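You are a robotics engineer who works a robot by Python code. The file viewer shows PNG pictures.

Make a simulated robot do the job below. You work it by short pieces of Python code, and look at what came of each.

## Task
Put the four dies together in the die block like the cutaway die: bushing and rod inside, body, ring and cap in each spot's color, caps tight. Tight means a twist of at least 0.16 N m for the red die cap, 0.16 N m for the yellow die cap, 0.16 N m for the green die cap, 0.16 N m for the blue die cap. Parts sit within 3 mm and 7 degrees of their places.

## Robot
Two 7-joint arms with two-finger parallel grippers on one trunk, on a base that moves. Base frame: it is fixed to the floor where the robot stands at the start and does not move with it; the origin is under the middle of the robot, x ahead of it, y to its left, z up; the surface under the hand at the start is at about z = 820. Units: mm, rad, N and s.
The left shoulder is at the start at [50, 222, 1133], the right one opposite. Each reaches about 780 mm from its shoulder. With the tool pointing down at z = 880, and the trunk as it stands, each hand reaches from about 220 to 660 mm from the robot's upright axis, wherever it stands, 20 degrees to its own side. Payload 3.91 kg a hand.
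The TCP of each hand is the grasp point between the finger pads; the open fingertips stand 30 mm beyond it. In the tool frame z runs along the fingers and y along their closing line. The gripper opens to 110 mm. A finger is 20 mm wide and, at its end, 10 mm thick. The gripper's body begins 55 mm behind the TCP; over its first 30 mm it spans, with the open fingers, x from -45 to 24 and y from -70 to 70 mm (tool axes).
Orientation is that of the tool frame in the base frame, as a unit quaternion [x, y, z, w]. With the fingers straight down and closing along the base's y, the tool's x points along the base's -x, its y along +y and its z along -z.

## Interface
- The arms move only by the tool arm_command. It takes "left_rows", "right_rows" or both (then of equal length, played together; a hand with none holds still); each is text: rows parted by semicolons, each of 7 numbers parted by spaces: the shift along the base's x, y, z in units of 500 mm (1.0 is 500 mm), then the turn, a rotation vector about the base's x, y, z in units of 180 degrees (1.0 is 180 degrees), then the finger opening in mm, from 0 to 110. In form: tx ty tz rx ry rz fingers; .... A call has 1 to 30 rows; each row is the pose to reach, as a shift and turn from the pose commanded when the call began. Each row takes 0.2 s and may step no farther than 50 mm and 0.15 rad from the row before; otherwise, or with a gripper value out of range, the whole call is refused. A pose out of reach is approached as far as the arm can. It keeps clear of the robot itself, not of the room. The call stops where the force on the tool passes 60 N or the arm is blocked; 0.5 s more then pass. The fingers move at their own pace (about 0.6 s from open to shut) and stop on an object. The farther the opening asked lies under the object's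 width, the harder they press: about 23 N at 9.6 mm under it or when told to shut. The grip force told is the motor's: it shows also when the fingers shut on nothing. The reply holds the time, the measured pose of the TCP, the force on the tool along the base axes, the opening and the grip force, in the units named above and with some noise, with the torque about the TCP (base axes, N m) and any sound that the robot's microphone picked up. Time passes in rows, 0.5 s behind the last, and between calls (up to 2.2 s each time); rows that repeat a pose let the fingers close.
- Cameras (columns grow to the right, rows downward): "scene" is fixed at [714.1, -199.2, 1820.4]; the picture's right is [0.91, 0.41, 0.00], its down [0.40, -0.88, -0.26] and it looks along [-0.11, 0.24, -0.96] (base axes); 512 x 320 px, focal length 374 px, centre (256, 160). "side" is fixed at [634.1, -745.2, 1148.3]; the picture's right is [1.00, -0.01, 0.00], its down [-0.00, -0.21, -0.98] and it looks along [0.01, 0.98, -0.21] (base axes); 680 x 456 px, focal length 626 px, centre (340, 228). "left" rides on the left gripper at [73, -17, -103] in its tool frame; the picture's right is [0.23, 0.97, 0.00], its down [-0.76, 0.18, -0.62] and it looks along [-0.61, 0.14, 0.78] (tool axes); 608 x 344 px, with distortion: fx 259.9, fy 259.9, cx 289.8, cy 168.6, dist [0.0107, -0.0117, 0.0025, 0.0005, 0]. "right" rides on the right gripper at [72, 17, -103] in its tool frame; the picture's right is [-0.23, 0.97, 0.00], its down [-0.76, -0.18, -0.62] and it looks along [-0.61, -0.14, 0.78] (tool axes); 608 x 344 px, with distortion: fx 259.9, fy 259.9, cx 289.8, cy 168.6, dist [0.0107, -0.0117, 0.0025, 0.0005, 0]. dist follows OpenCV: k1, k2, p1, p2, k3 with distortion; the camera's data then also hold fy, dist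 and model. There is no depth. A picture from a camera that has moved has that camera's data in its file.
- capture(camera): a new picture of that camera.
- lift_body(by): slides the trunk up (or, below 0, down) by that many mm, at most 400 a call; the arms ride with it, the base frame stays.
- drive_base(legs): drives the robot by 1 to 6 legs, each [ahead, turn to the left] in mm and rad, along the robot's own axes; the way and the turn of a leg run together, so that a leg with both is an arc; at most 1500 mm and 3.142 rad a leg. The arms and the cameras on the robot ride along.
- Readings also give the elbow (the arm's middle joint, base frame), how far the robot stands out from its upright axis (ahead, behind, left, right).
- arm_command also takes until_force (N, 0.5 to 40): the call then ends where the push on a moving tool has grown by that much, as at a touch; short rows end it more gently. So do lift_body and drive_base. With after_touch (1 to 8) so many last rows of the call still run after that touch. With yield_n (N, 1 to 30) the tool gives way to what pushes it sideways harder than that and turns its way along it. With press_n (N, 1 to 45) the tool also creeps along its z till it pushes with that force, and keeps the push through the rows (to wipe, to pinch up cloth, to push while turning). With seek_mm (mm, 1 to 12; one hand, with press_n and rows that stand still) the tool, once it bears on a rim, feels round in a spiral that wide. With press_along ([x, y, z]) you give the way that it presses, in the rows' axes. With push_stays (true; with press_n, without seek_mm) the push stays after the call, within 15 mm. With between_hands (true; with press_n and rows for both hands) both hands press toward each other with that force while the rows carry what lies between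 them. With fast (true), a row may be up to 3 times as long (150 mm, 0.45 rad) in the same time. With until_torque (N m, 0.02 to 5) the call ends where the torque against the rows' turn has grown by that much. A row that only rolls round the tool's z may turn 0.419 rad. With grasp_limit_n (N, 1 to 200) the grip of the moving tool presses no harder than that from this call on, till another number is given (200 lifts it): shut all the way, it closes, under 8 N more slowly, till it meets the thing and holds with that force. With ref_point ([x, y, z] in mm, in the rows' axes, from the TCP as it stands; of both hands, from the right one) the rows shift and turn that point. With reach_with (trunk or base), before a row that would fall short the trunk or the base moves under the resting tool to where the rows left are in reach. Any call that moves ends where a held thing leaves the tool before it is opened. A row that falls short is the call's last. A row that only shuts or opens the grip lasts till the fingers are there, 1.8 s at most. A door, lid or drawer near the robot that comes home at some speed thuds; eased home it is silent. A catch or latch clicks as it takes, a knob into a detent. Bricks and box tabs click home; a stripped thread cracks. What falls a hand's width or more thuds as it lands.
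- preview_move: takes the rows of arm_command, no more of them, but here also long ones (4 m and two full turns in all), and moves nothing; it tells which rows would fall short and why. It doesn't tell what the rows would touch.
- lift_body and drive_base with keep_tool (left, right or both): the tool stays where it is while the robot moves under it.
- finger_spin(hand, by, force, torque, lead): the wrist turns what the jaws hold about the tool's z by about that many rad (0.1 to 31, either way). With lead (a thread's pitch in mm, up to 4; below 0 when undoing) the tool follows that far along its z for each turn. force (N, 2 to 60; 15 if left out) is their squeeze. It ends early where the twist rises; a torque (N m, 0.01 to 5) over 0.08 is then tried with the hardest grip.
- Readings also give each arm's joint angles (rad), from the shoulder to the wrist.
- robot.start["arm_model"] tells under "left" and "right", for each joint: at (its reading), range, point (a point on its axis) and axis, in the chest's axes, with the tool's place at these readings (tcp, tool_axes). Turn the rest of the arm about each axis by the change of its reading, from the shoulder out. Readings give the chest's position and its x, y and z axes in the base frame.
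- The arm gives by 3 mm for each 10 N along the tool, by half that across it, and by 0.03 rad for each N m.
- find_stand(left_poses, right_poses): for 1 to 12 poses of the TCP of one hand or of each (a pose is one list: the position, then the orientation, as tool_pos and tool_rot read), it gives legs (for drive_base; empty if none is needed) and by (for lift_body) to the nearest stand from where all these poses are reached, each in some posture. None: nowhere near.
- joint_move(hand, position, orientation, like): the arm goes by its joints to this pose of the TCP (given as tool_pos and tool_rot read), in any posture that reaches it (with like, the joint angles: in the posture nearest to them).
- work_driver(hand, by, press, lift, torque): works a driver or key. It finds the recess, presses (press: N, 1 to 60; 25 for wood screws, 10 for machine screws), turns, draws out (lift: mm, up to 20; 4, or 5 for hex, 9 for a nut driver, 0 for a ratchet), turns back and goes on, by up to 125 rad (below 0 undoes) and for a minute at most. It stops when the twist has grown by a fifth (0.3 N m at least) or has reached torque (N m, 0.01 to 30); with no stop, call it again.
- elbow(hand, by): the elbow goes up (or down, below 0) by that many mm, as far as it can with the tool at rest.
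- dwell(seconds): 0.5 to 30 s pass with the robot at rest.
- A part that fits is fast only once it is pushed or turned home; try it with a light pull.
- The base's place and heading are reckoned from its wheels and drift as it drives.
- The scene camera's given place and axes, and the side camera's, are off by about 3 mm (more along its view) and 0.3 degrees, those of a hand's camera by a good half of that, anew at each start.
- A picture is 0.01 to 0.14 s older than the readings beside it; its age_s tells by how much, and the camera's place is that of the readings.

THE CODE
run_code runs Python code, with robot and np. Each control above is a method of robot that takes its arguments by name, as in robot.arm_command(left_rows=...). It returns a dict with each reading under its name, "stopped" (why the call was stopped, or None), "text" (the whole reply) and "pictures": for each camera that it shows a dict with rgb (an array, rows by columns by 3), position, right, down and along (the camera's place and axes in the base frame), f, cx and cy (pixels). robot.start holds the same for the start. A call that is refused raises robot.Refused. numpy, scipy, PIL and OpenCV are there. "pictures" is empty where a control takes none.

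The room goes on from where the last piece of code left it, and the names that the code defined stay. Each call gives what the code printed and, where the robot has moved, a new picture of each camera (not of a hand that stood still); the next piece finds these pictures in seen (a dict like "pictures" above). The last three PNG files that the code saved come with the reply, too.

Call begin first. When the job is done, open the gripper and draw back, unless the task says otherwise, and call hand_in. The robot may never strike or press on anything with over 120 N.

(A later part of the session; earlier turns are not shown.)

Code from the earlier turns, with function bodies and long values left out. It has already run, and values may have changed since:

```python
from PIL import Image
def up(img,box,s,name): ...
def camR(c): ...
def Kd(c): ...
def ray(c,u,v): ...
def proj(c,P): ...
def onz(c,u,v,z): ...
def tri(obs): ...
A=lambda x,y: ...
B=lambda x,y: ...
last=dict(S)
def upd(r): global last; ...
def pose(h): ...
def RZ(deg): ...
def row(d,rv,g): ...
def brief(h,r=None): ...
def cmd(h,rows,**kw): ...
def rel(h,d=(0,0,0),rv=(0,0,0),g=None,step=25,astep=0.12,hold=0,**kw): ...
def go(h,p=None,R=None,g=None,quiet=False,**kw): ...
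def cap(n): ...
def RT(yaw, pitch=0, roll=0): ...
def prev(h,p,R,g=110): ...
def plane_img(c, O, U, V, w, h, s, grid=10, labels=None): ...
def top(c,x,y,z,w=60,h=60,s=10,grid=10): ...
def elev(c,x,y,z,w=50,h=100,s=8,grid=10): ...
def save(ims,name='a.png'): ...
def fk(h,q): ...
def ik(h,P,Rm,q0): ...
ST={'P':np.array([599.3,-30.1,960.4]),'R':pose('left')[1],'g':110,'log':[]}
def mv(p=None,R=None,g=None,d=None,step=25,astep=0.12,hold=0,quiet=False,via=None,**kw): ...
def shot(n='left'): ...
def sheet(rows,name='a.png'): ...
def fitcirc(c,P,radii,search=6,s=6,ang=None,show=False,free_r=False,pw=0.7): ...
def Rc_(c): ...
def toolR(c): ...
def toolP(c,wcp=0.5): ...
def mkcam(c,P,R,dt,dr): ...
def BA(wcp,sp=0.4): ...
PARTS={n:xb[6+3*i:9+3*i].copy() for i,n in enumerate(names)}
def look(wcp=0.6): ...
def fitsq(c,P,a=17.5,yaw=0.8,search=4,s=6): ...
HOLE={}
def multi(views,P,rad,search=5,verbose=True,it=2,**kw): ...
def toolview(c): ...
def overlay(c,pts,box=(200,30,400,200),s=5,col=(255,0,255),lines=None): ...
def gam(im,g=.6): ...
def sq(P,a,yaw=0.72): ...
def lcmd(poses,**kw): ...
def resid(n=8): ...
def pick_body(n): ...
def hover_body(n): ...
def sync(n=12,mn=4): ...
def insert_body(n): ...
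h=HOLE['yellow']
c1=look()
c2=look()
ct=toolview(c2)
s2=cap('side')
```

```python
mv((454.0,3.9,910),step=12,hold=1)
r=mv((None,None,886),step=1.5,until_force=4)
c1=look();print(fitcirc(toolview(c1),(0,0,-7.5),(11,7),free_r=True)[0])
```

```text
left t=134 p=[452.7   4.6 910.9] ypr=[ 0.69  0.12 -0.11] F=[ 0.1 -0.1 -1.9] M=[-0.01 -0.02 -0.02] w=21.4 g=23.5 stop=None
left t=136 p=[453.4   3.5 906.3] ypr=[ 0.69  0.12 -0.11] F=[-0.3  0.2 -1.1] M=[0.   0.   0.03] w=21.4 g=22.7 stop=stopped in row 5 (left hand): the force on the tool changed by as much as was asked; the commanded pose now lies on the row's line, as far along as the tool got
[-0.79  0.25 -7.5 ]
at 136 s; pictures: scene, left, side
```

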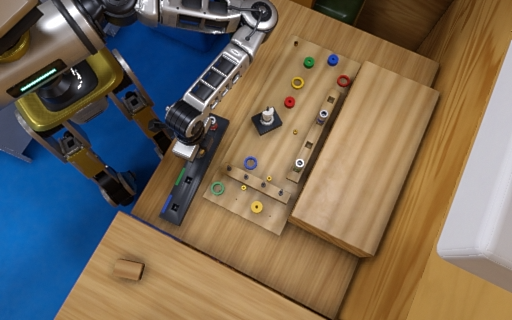

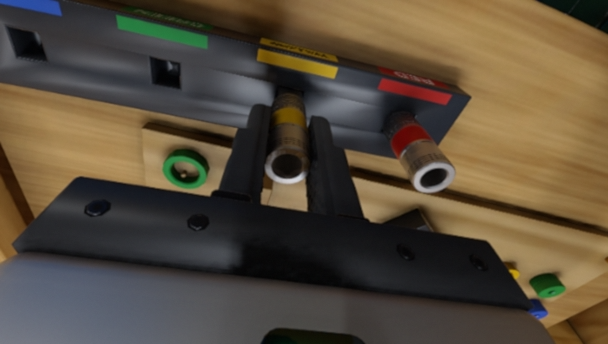

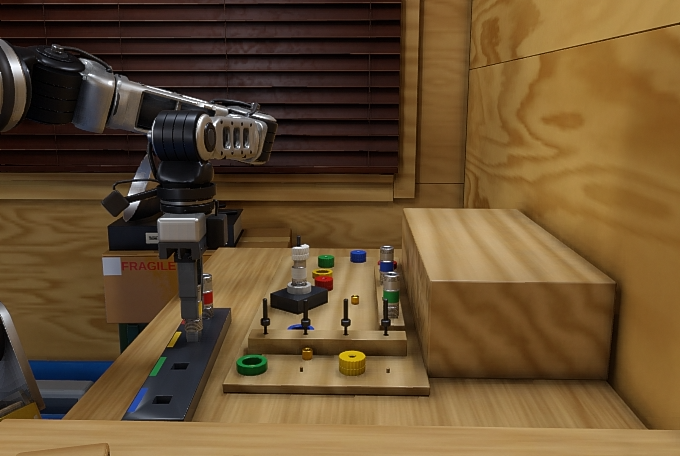

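```python
print(ST['P'],c1['P'])
for n in ('green','blue'): print(n,fitsq(c1,(*HOLE[n][:2],841)),HOLE[n])
print('red',fitcirc(c1,(*HOLE['red'][:2],901.5),(11,7),free_r=True)[0])
def ft(n=8):
    F=[];M=[]
    for i in range(n):
        r=upd(robot.dwell(seconds=0.5));F.append(r['left_ft_force']);M.append(r['left_moment'])
    return np.mean(F,0),np.mean(M,0)*1000
mv(d=(0,0,2));f0=ft(12);print(f0)
mv(d=(0,0,-4),step=1);f1=ft(12);print(f1,f1[0]-f0[0],f1[1]-f0[1])
c3=look();print(fitcirc(toolview(c3),(0,0,-7.5),(11,7),free_r=True)[0])
save([gam(top(c3,h[0],h[1],841,40,40,20,5),.5)])
```

```text
[454.    3.9 906.3] [453.92   3.7  906.34]
green (array([454.62, -76.46, 841.  ]), np.float64(17.43230324580388)) [453.83 -76.76 841.21]
blue (array([ 455.9 , -156.84,  841.  ]), np.float64(16.937411871915437)) [ 454.88 -156.71  841.35]
red [452.82  84.91 901.5 ]
left t=136 p=[454.4   3.2 906.4] ypr=[ 0.69  0.12 -0.11] F=[-0.6 -0.1 -2.2] M=[0.01 0.02 0.04] w=21.4 g=22.6 stop=None
(array([-0.07,  0.23, -1.61]), array([1.67, 4.17, 2.5 ]))
left t=143 p=[452.2   2.6 904.9] ypr=[ 0.69  0.12 -0.11] F=[-0.8  1.6  2.7] M=[0.06 0.02 0.01] w=21.4 g=22.6 stop=None
(array([-0.84,  0.71, -2.04]), array([30.  , 47.5 , 11.67])) [-0.77  0.48 -0.43] [28.33 43.33  9.17]
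[-0.79  0.25 -7.5 ]
at 149 s; pictures: scene, side, a.png
```

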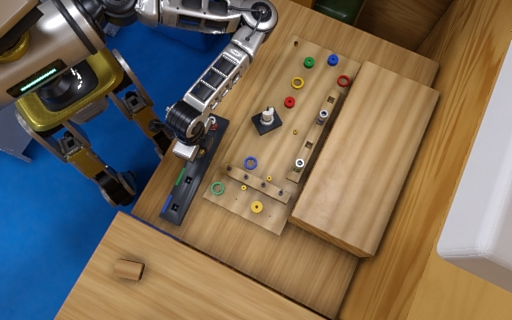

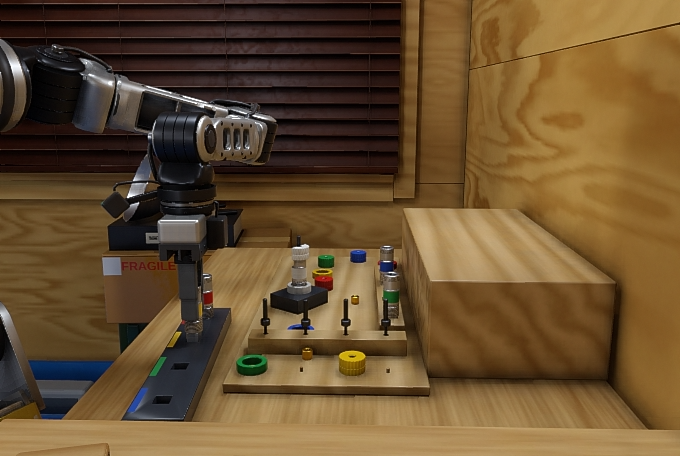

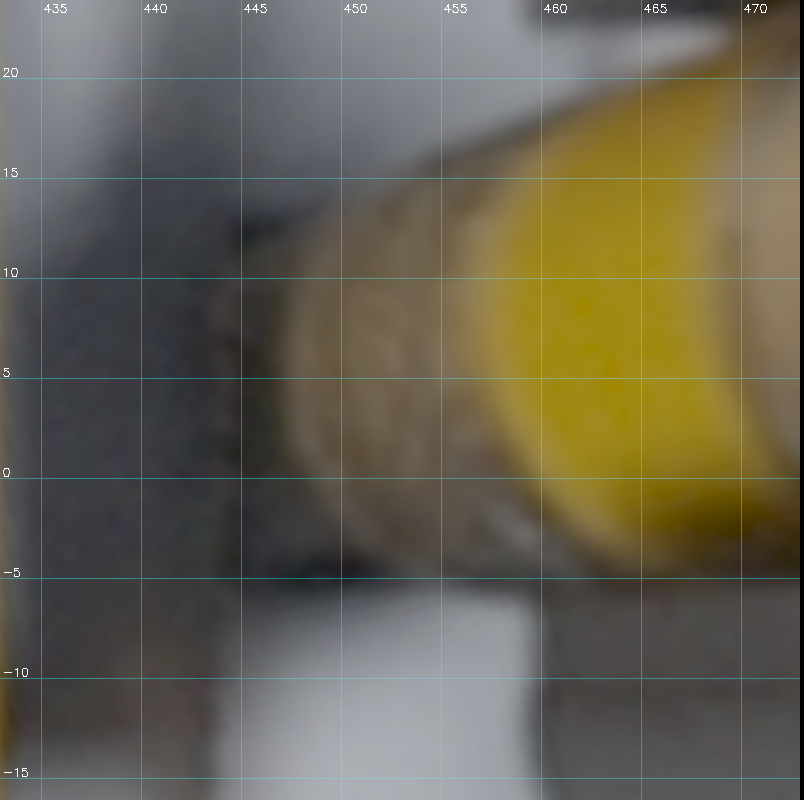

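```python
mv(d=(-0.6,0.3,0),hold=1)
r=mv((None,None,886),step=1.5,until_force=7)
print(ft(3))
```

```text
left t=150 p=[452.6   4.3 903.7] ypr=[0.57 0.11 0.  ] F=[-1.7  0.7 -0.8] M=[ 0.03  0.04 -0.01] w=21.4 g=23.7 stop=None
left t=152 p=[454.5   3.1 893.3] ypr=[ 0.57  0.   -0.11] F=[ 0.7 -1.   0. ] M=[ 0.04 -0.02  0.02] w=21.4 g=22.8 stop=stopped in row 11 (left hand): the force on the tool changed by as much as was asked; the commanded pose now lies on the row's line, as far along as the tool got
(array([ 0.23, -0.47, -0.37]), array([-6.67,  3.33, -3.33]))
at 154 s; pictures: scene, left, side
```

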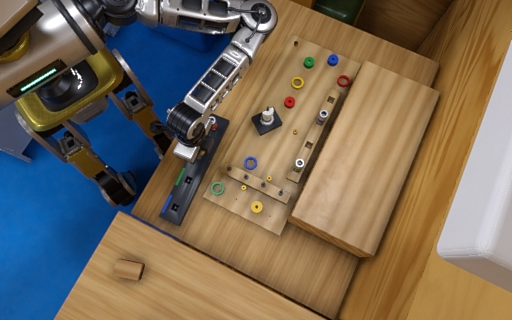

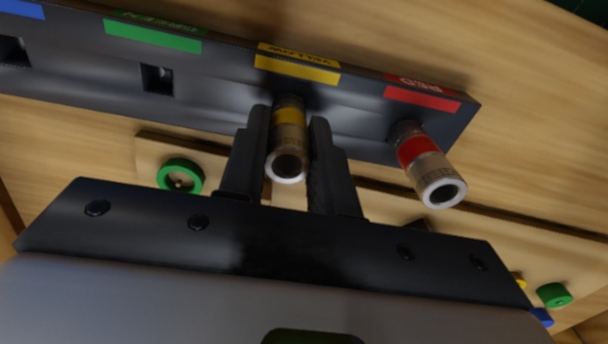

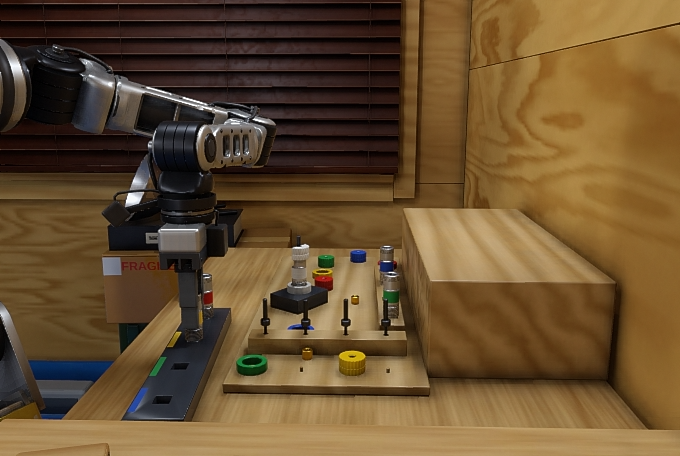

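```python
def release_body(n):
    mv(d=(0,0,-1.5),hold=2);mv(d=(0,0,1.5),quiet=True)
    mv(g=44,hold=2,quiet=True)
    ST['log']=[]
    mv((None,None,925),step=12,quiet=True);mv((None,None,955),step=15,hold=1,quiet=True)
    c=look();print(n,'top',fitcirc(c,(*HOLE[n][:2],901.5),(11,7),free_r=True)[:3])
release_body('yellow')
pick_body('green');print(sync());hover_body('green')
```

```text
left t=155 p=[454.5   3.1 893.3] ypr=[ 0.57  0.   -0.11] F=[-0.7  0.8  2.4] M=[ 0.08 -0.03  0.01] w=21.4 g=23.1 stop=None
yellow top (array([452.99,   4.35, 901.5 ]), np.float64(2.528273910059492), np.float64(0.988495912649858))
seen [707.6   70.07 907.5 ] [708.31  69.73 907.5 ]
in tool [-0.32  0.69 -7.5 ]
left t=166 p=[707.7  71.6 900.2] ypr=[-2.75 -0.   -0.11] F=[1.  0.5 0.6] M=[-0.01 -0.01  0.02] w=21.0 g=22.6 stop=None
held [ 0.03  0.03 -7.5 ]
[0.08 0.2  0.41]
left t=173 p=[454.7 -78.2 959.6] ypr=[0.46 0.23 0.12] F=[ 0.4 -0.4 -1.8] M=[ 0.02  0.   -0.02] w=21.0 g=23.2 stop=None
hole [453.76 -75.81 841.  ] [453.83 -76.76 841.21]
left t=174 p=[454.3 -78.1 914.2] ypr=[0.46 0.23 0.23] F=[-0.4 -0.1 -1.8] M=[-0.03 -0.02  0.01] w=21.0 g=23.0 stop=None
(array([-0.06, -0.44, -0.13]), array([-0.  ,  0.1 , -0.18]), 8)
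at 174 s; pictures: scene, left, side, a.png
```

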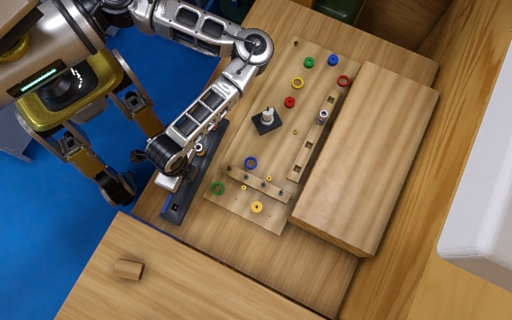

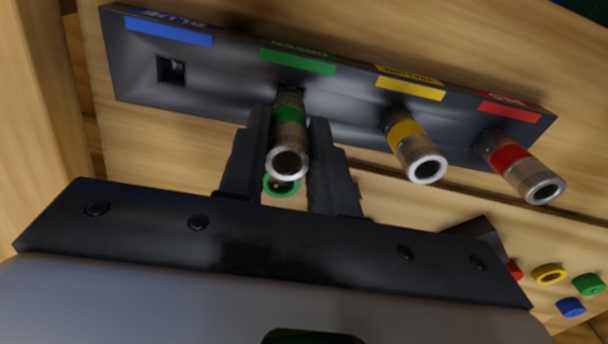

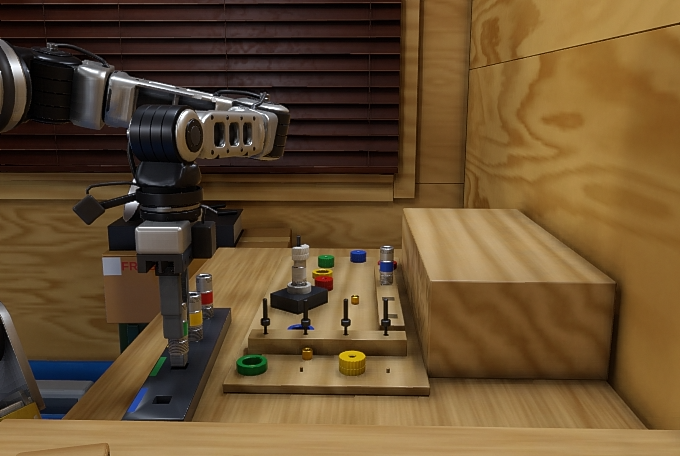

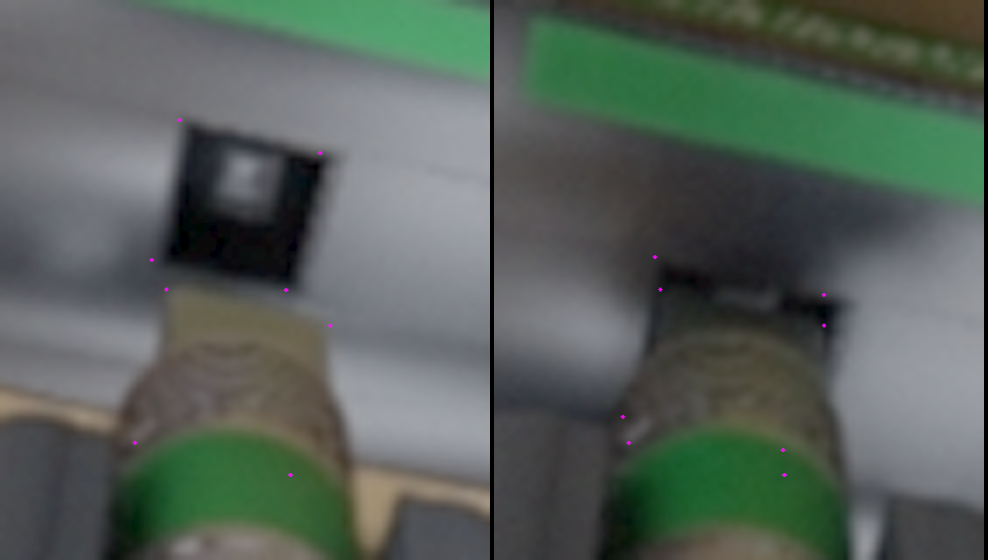

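```python
c=look();ct=toolview(c)
def intool(c,P): return c['R'].inv().apply(np.array(P)-c['P'])
print('blue',fitsq(c,(*HOLE['blue'][:2],841))[0]-HOLE['blue'],'yel',fitcirc(c,(*HOLE['yellow'][:2],901.5),(11,7),free_r=True)[0]-HOLE['yellow'],c['P'],ST['P'])
save([gam(top(ct,5,0,66,24,30,25,2),.5),gam(top(ct,5,0,73,24,30,25,2),.5)])
```

```text
blue [ 0.62  0.8  -0.35] yel [ 0.83  1.34 60.85] [454.   -76.78 914.06] [453.79 -76.29 914.  ]
at 174 s; pictures: a.png
```

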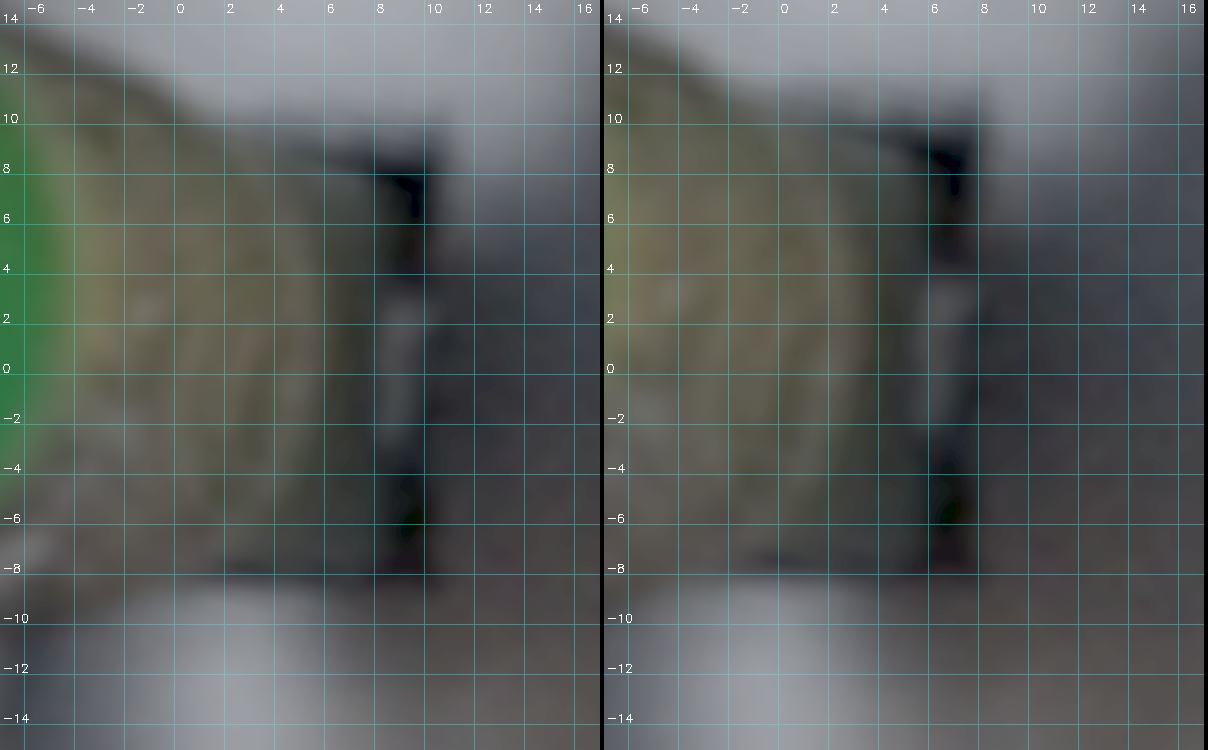

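```python
mv(d=(0.9,1.0,-4),hold=1)
r=mv((None,None,886),step=1.5,until_force=7)
print(ft(3))
if last['left_tool_pos'][2]<897:
    release_body('green')
    pick_body('blue');print(sync());hover_body('blue')
    c=look();ct=toolview(c)
    save([gam(top(ct,5,0,66,24,30,25,2),.5),gam(top(ct,5,0,c['P'][2]-841,24,30,25,2),.5)],'b.png')
```

```text
left t=175 p=[455.2 -76.9 909.6] ypr=[0.46 0.23 0.23] F=[-1.2  0.1 -1.9] M=[ 0.01 -0.02  0.01] w=21.0 g=23.7 stop=None
left t=178 p=[453.9 -76.5 896.7] ypr=[0.8  0.23 0.23] F=[-0.2  0.2  0. ] M=[-0.03  0.01 -0.03] w=21.0 g=23.2 stop=stopped in row 13 (left hand): the force on the tool changed by as much as was asked; the commanded pose now lies on the row's line, as far along as the tool got
(array([-2.33, -0.93, -0.23]), array([-60.  , 106.67, -20.  ]))
left t=180 p=[454.1 -76.4 896.7] ypr=[0.8  0.34 0.  ] F=[-2.8 -0.9  2.1] M=[-0.04  0.12 -0.03] w=21.0 g=23.1 stop=None
green top (array([454.79, -75.68, 901.5 ]), np.float64(2.5100723553909385), np.float64(0.9971616804970769))
seen [716.42 220.   907.5 ] [715.34 219.4  907.5 ]
in tool [ 0.18  0.74 -7.5 ]
left t=194 p=[716.2 219.4 900. ] ypr=[-2.98 -0.   -0.11] F=[0.  0.2 0.4] M=[ 0.03 -0.01  0.02] w=21.2 g=22.7 stop=None
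held [-0.33  0.01 -7.5 ]
[ 0.12 -0.79 -0.48]
left t=202 p=[ 454.6 -158.1  959. ] ypr=[ 0.92 -0.23 -0.  ] F=[-0.7 -0.1 -1.8] M=[ 0.02 -0.01  0.02] w=21.2 g=22.7 stop=None
hole [ 455.06 -156.53  841.  ] [ 454.88 -156.71  841.35]
left t=203 p=[ 454.4 -156.8  913.2] ypr=[ 0.92 -0.23 -0.  ] F=[-0.1  0.5 -1.2] M=[0.03 0.01 0.  ] w=21.2 g=22.9 stop=None
(array([ 0.12, -0.44,  0.13]), array([-0.07, -0.07, -0.15]), 8)
at 203 s; pictures: scene, left, side, a.png, b.png
```

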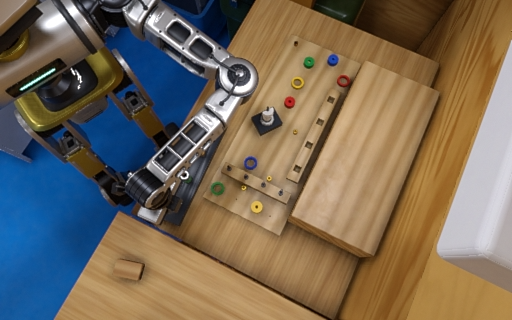

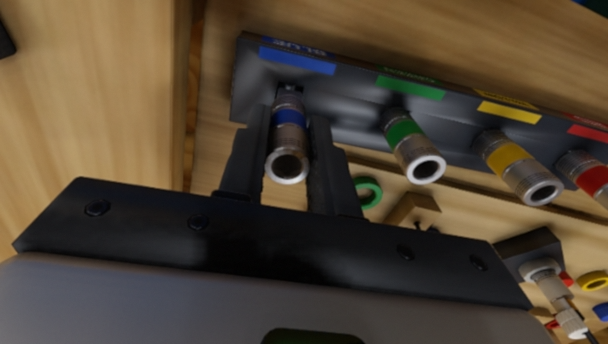

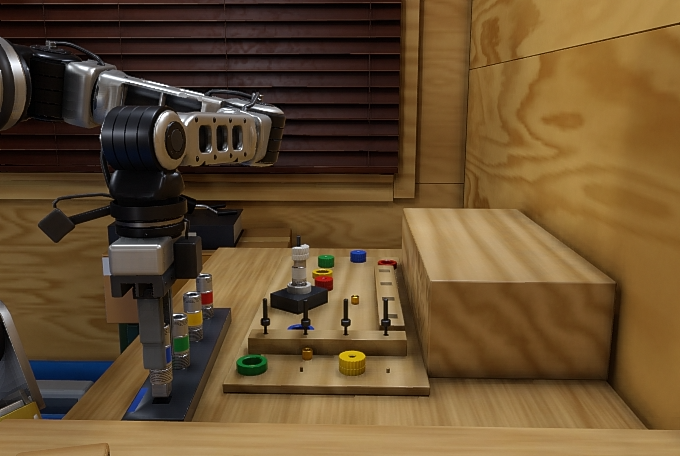

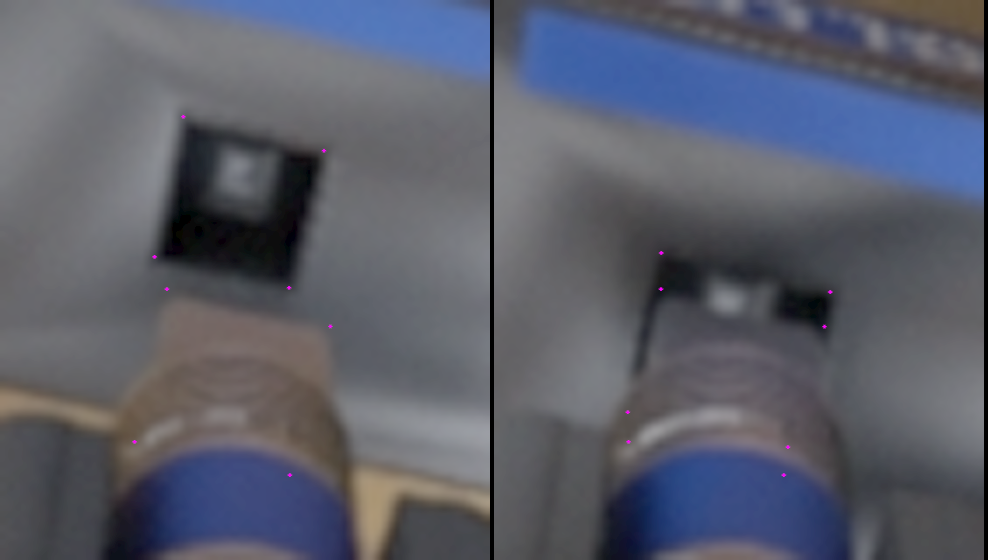

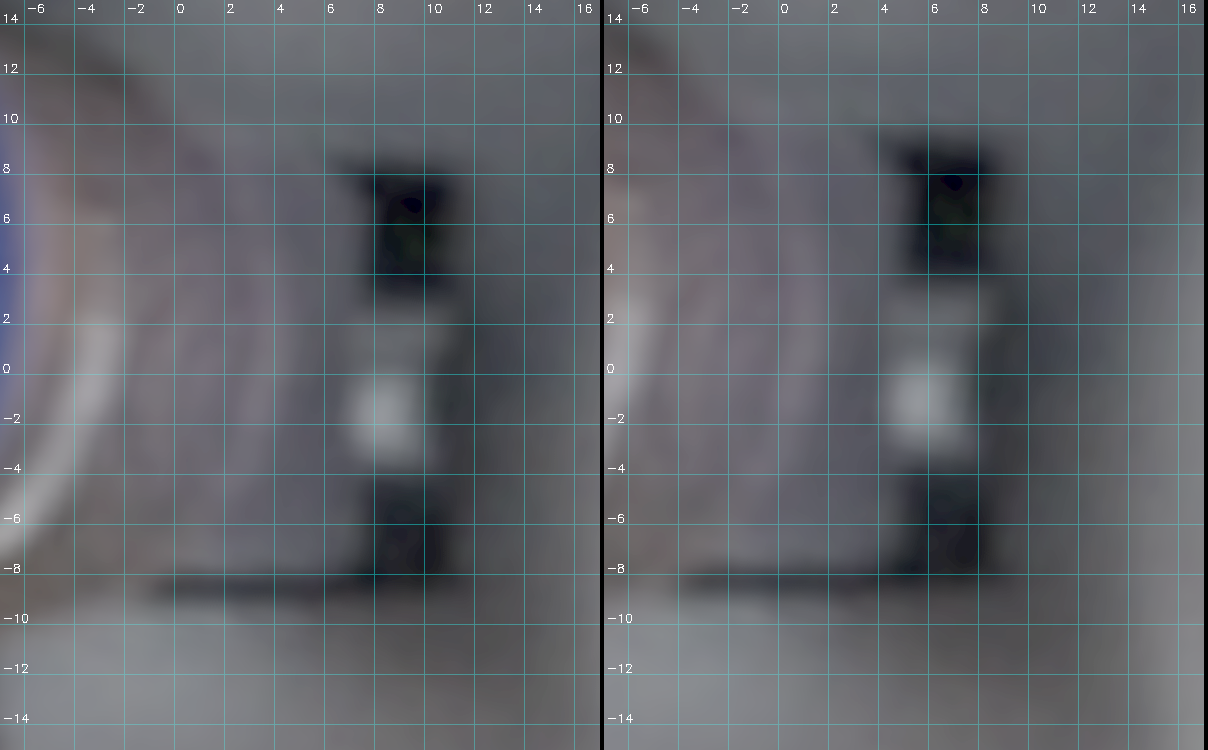

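```python
mv(d=(-0.3,0.3,-4),hold=1)
r=mv((None,None,886),step=1.5,until_force=7)
print(ft(3))
if last['left_tool_pos'][2]<897:
    release_body('blue')
    VT=[]
    for p,yaw in [((490,-120,965),0),((440,-40,965),0),((490,-40,965),0),((490,40,965),0),((440,50,965),0)]:
        mv(p,RZ(yaw),g=110,hold=1,quiet=True);VT.append(look())
    sheet([[top(c,*HOLE[n][:2],901.5,36,36,5) for c in VT] for n in HOLE])
    s2=cap('side')
    save([elev(s2,*p,885,40,100,8) for p in [(458.88,77.85),(460.29,-.94),(462,-82),(462.8,-160.3)]],'b.png')
```

```text
left t=204 p=[ 453.  -155.7  910.1] ypr=[ 0.92 -0.23 -0.  ] F=[ 0.  -0.6 -1.7] M=[-0.03 -0.03 -0.03] w=21.2 g=23.1 stop=None
left t=207 p=[ 453.9 -156.2  894.1] ypr=[ 0.92 -0.23 -0.  ] F=[ 0.5  0.  -0.1] M=[0.   0.03 0.01] w=21.2 g=23.0 stop=stopped in row 15 (left hand): the force on the tool changed by as much as was asked; the commanded pose now lies on the row's line, as far along as the tool got
(array([-0.03, -0.03,  0.6 ]), array([-10.  ,  36.67,  -6.67]))
left t=209 p=[ 453.9 -156.2  894.1] ypr=[ 0.92 -0.23 -0.  ] F=[0.5 0.2 2.5] M=[-0.01  0.05  0.01] w=21.2 g=22.9 stop=None
blue top (array([ 455.15, -156.49,  901.5 ]), np.float64(2.4830027201287037), np.float64(0.9869125828343903))
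at 218 s; pictures: scene, left, side, a.png, b.png
```

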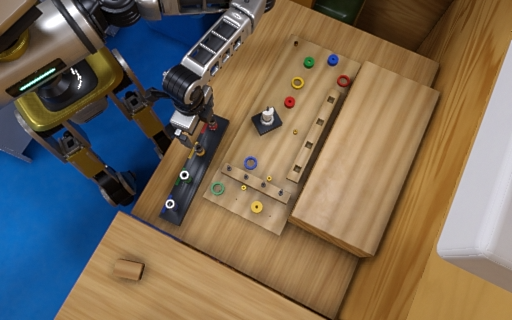

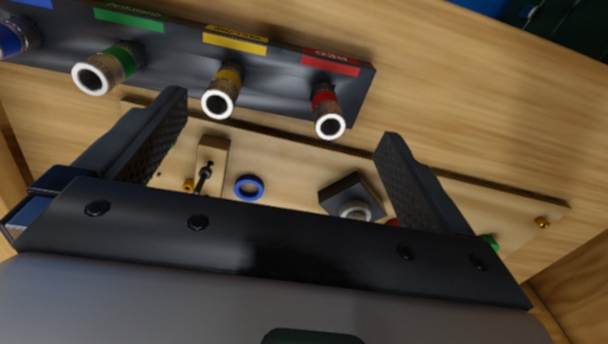

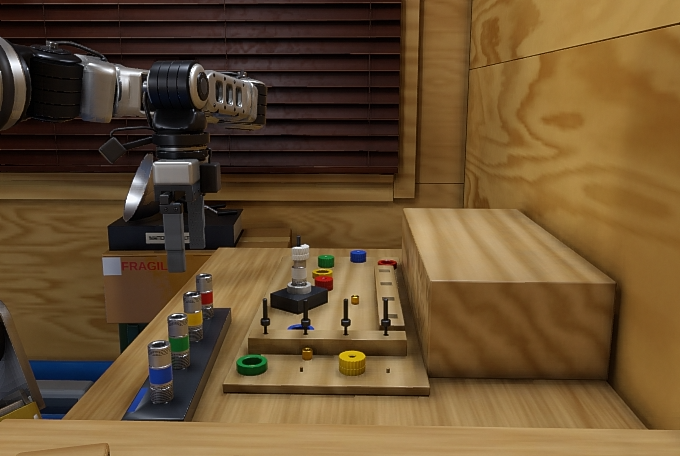

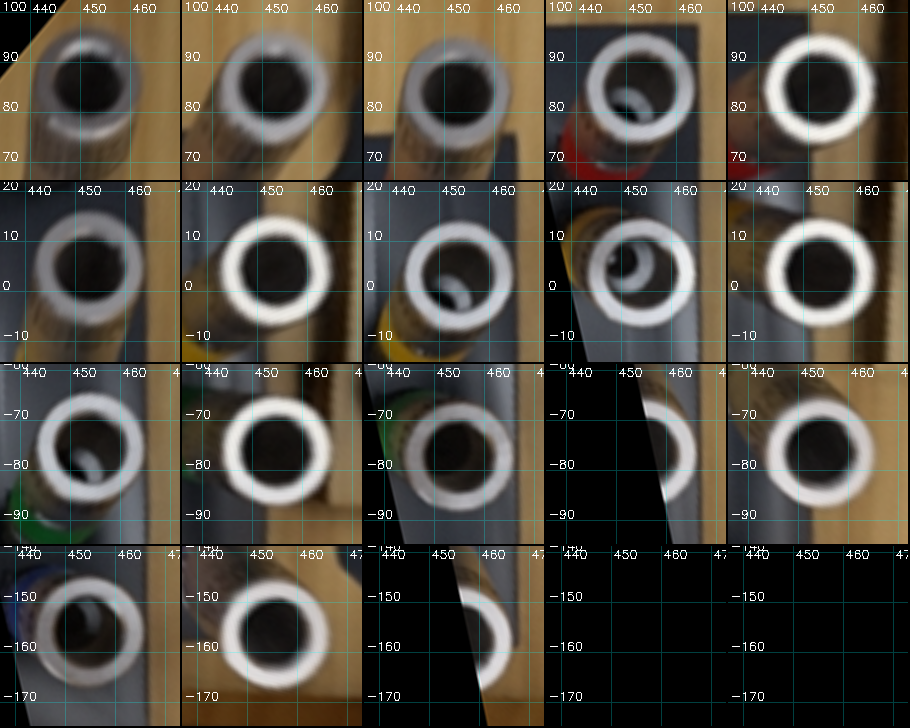

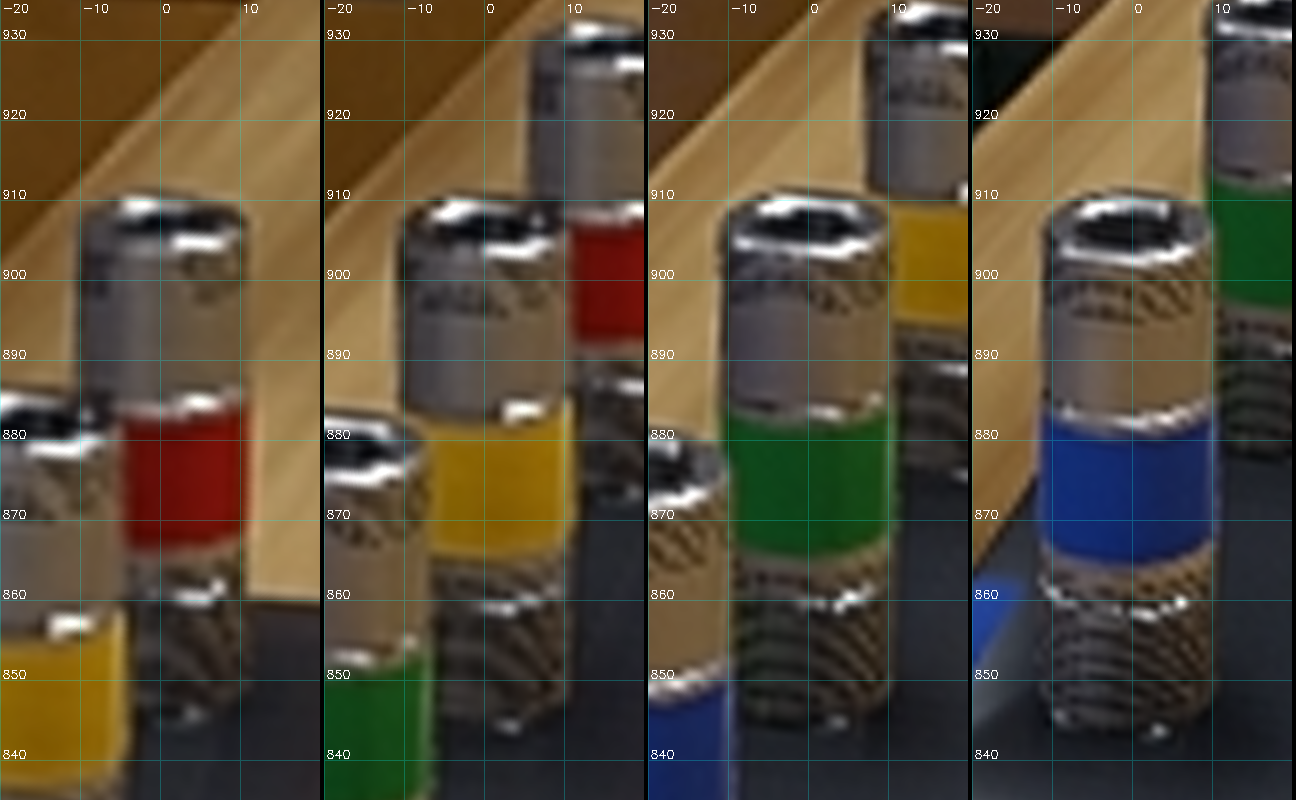

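```python
TOP={}
for n,idx in [('red',[1,2,3,4]),('yellow',[0,1,2,3,4]),('green',[0,1,2,4]),('blue',[0,1])]:
    TOP[n]=multi([VT[i] for i in idx],(*HOLE[n][:2],901.5),(11,7),search=2)
mv((None,None,1010),quiet=True);mv((600,260,1010),quiet=True)
VE=[]
for p,yaw in [((620,270,950),0),((620,380,940),0),((570,400,940),0),((690,380,975),0),((660,360,975),70),((600,380,940),70),((630,270,975),70),((670,170,990),70),((670,190,990),0)]:
    mv(p,RZ(yaw),hold=1,quiet=True);VE.append(look())
G={'rcap':(614,239,848.2),'yring':(611,305,840.6),'gcap':(617,378,848.2),'bcap':(678,412,848.2),'rring':(728,367,840.6),'b3':(663,167,842.5),'b4':(556,425,842.5)}
sheet([[top(c,*p,50,50,3,10) for c in VE] for p in G.values()])
```

```text
[452.81  85.14 900.36] [0.84, 0.78, 0.34, 0.16] [np.float64(0.959), np.float64(0.954), np.float64(1.003), np.float64(0.994)]
[453.31   3.68 902.19] [1.49, 0.39, 1.65, 0.94, 0.38] [np.float64(0.979), np.float64(0.985), np.float64(0.986), np.float64(0.985), np.float64(0.983)]
[454.07 -76.45 902.44] [0.92, 0.61, 1.88, 0.74] [np.float64(0.982), np.float64(0.98), np.float64(0.979), np.float64(0.968)]
[ 454.48 -155.7   902.87] [0.49, 0.45] [np.float64(0.984), np.float64(0.969)]
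at 237 s; pictures: scene, left, side, a.png
```

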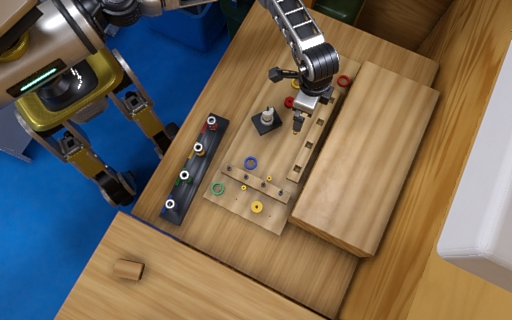

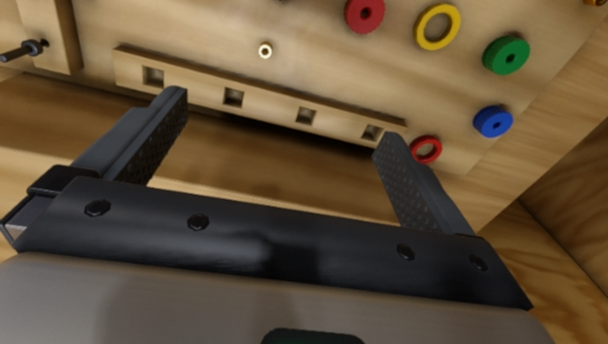

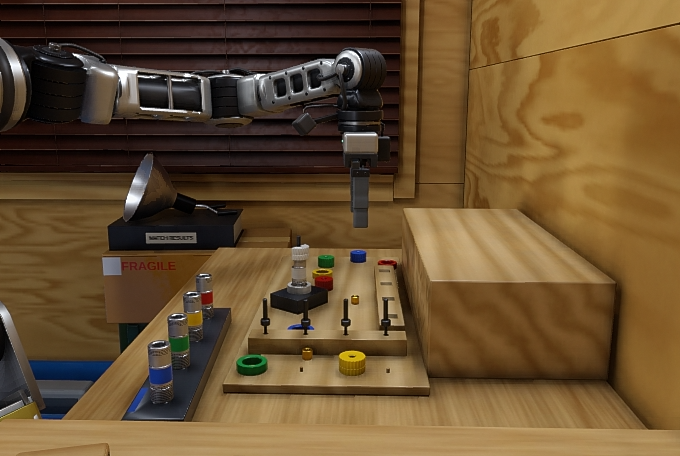

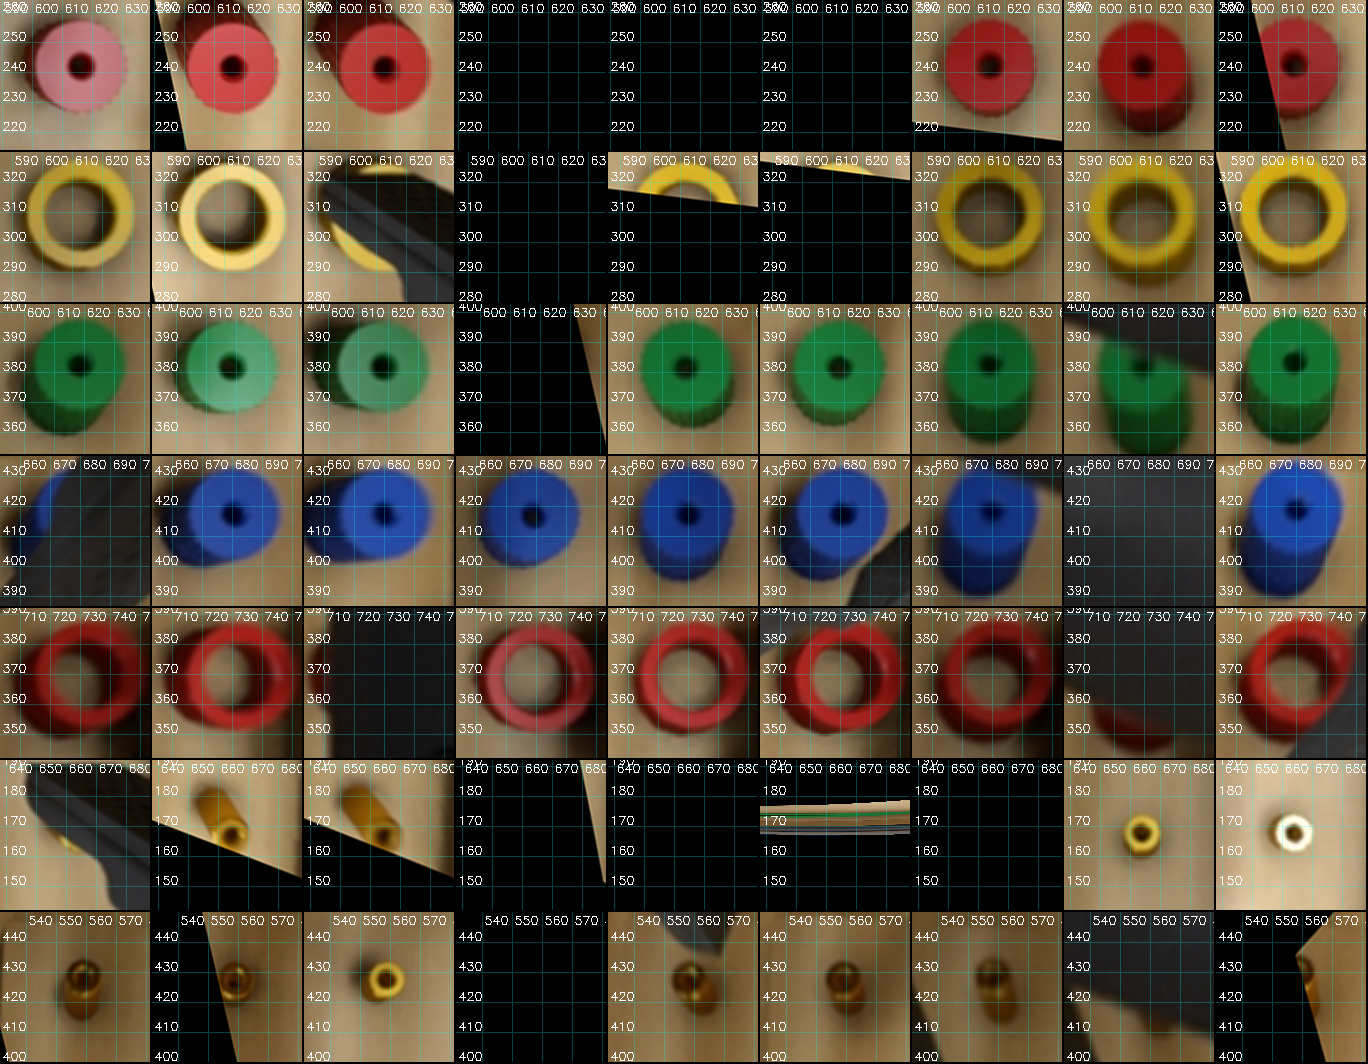

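```python
for n,P,rad,idx in [('rcap',(615,242,848.2),(14.9,),[0,1,2,6,7]),('yring',(612,309,840.6),(17,11.7),[0,1,6,7,8]),('gcap',(618,382,848.2),(14.9,),[0,1,2,4,5,6]),('bcap',(680,417,848.2),(14.9,),[1,2,3,4,5]),('rring',(731,369,840.6),(17,11.7),[0,1,3,4,5]),('b3',(664,168,842.5),(5.75,3),[7,8])]:
    print(n,end=' ');PARTS[n]=multi([VE[i] for i in idx],P,rad,search=2.5)
PARTS['b4']=fitcirc(VE[2],(558,427,842.5),(5.75,3),search=2)[0];print(PARTS['b4'])
save([gam(top(VE[3],750,360,830.5,100,200,4)),gam(top(VE[3],750,360,937,100,200,4)),gam(top(VE[4],750,360,830.5,100,200,4)),gam(top(VE[4],750,360,937,100,200,4))])
Image.fromarray(np.hstack([VE[3]['rgb'],VE[4]['rgb']])).save('b.png')
```

```text
rcap [615.36 241.89 849.02] [0.3, 0.29, 0.1, 0.29, 0.27] [np.float64(0.996), np.float64(1.009), np.float64(1.011), np.float64(1.017), np.float64(0.997)]
yring [612.1  308.85 841.57] [0.25, 0.25, 0.24, 0.35, 0.64] [np.float64(1.027), np.float64(1.032), np.float64(1.01), np.float64(0.993), np.float64(1.012)]
gcap [618.1  381.94 848.92] [0.25, 0.33, 0.3, 0.39, 0.58, 0.34] [np.float64(1.003), np.float64(1.005), np.float64(1.009), np.float64(1.002), np.float64(1.003), np.float64(0.994)]
bcap [679.23 417.28 849.06] [0.33, 0.37, 0.98, 0.11, 0.81] [np.float64(1.004), np.float64(1.002), np.float64(1.021), np.float64(1.022), np.float64(1.009)]
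rring [730.69 368.5  842.23] [0.13, 0.44, 0.83, 0.65, 0.5] [np.float64(1.02), np.float64(1.012), np.float64(1.039), np.float64(1.023), np.float64(1.011)]
b3 [664.02 167.58 842.48] [0.02, 0.02] [np.float64(0.98), np.float64(1.017)]
[558.55 427.4  842.5 ]
at 237 s; pictures: a.png, b.png
```

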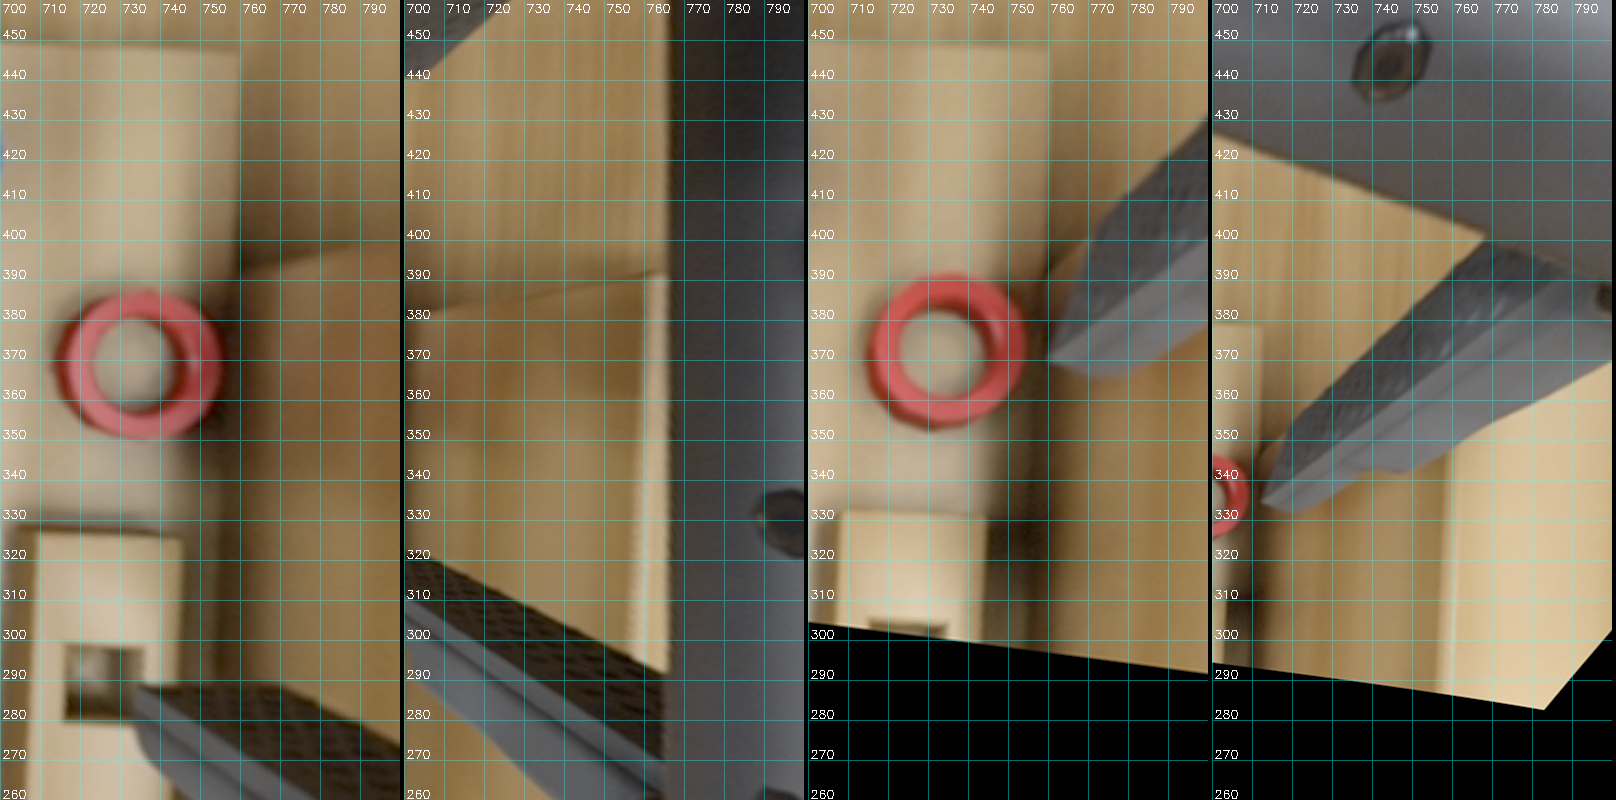

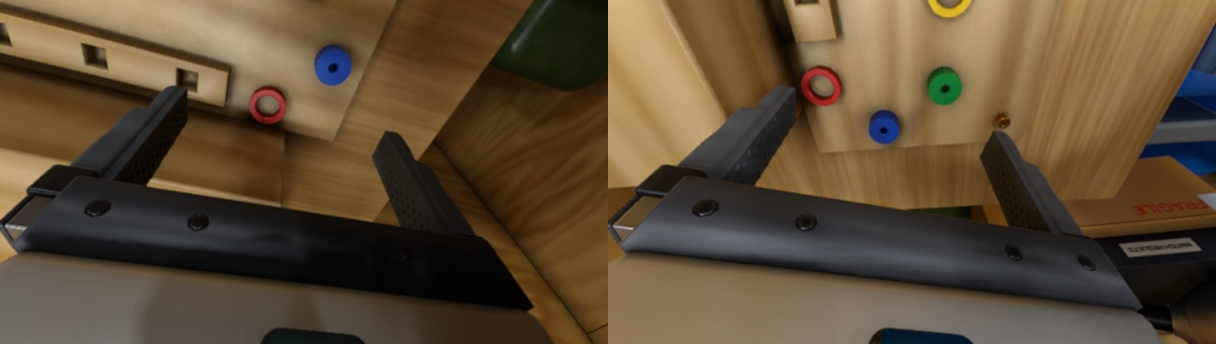

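```python
mv((640,60,1000),RZ(90),g=44,quiet=True)
mv((640,75,875),hold=1)
r=mv((None,None,855),step=1,until_force=3);print(ft(2))
z0=ST['P'][2]
mv(d=(0,0,-1.5),hold=1);print(ft(2),ST['P'])
ST['log']=[]
mv((None,None,900),quiet=True)
p=PARTS['bring']
mv((p[0],p[1],905),hold=1)
c=look();print(fitcirc(c,(p[0],p[1],841),(17,11.7),free_r=True)[:3],resid())
```

```text
left t=242 p=[639.9  75.6 873.9] ypr=[90.   -0.32  0.  ] F=[-0.1  0.4 -0.2] M=[0. 0. 0.] w=44.1 g=0.0 stop=None
left t=245 p=[641.   75.3 861.1] ypr=[90.   -0.32  0.  ] F=[-0.6  0.7  0.3] M=[ 0.04  0.03 -0.02] w=44.1 g=0.0 stop=stopped in row 16 (left hand): the force on the tool changed by as much as was asked; the commanded pose now lies on the row's line, as far along as the tool got
(array([ 0.1 , -0.45, -0.05]), array([0., 5., 5.]))
left t=247 p=[641.1  75.3 861.1] ypr=[90.   -0.16  0.  ] F=[-1.   1.   4.9] M=[-0.02  0.04 -0.03] w=44.1 g=0.2 stop=None
(array([-0.3 ,  0.85,  4.45]), array([-50.,  30., -15.])) [640.   75.  859.6]
left t=250 p=[584.8  35.8 908.1] ypr=[89.76 -0.24 -0.08] F=[-1.   0.1 -0.7] M=[ 0.   -0.04 -0.01] w=43.7 g=0.0 stop=None
(array([586.61,  34.99, 841.  ]), np.float64(1.112409457552293), np.float64(1.028013002996599)) (array([-1.48,  0.66,  2.4 ]), array([ 0.2 , -0.04, -0.24]), 2)
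at 250 s; pictures: scene, left, side
```

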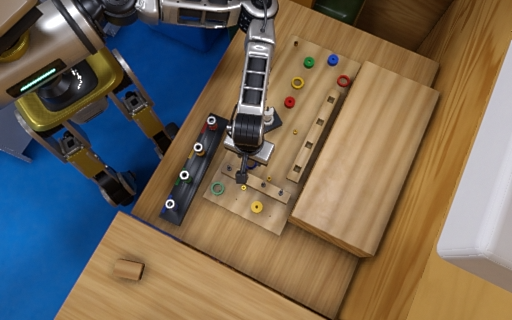

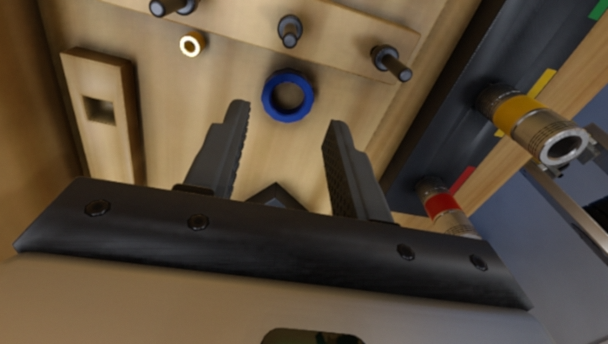

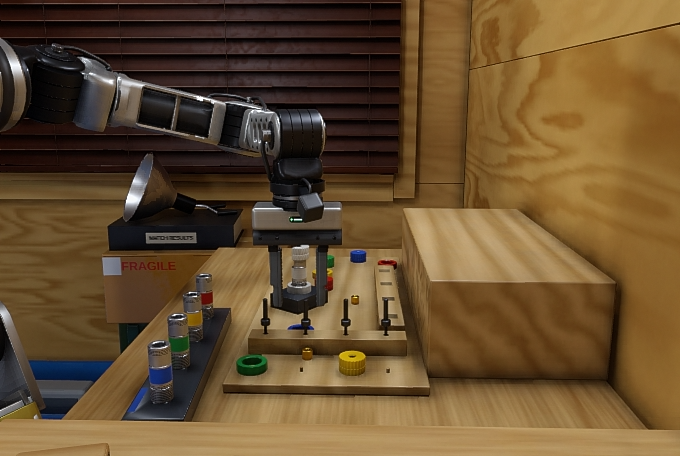

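```python
for dz in (-5,-5,-5,-5):
    mv(d=(0,0,dz),quiet=True);c=look();print(ST['log'][-1][0],toolP(c,0)-ST['P'])
print(sync())
c=look();q=fitcirc(toolview(c),(0,0,c['P'][2]-841),(17,11.7),free_r=True);print(q[:3],ST['P'],c['P'])
```

```text
[-1.55  0.01  0.7 ] [-1.63  0.31 -0.16]
[0.05 0.21 0.8 ] [-0.62  0.46 -0.14]
[0.65 0.81 1.3 ] [-0.35  0.73  0.26]
[-0.15  0.51  0.2 ] [-0.69  0.53 -0.33]
[-0.66  0.48  1.3 ]
(array([ 0.52, -0.22, 45.05]), np.float64(1.071277249447292), np.float64(1.0256187152279495)) [585.89  36.16 886.3 ] [586.13  36.07 886.05]
at 252 s; pictures: scene, left, side
```

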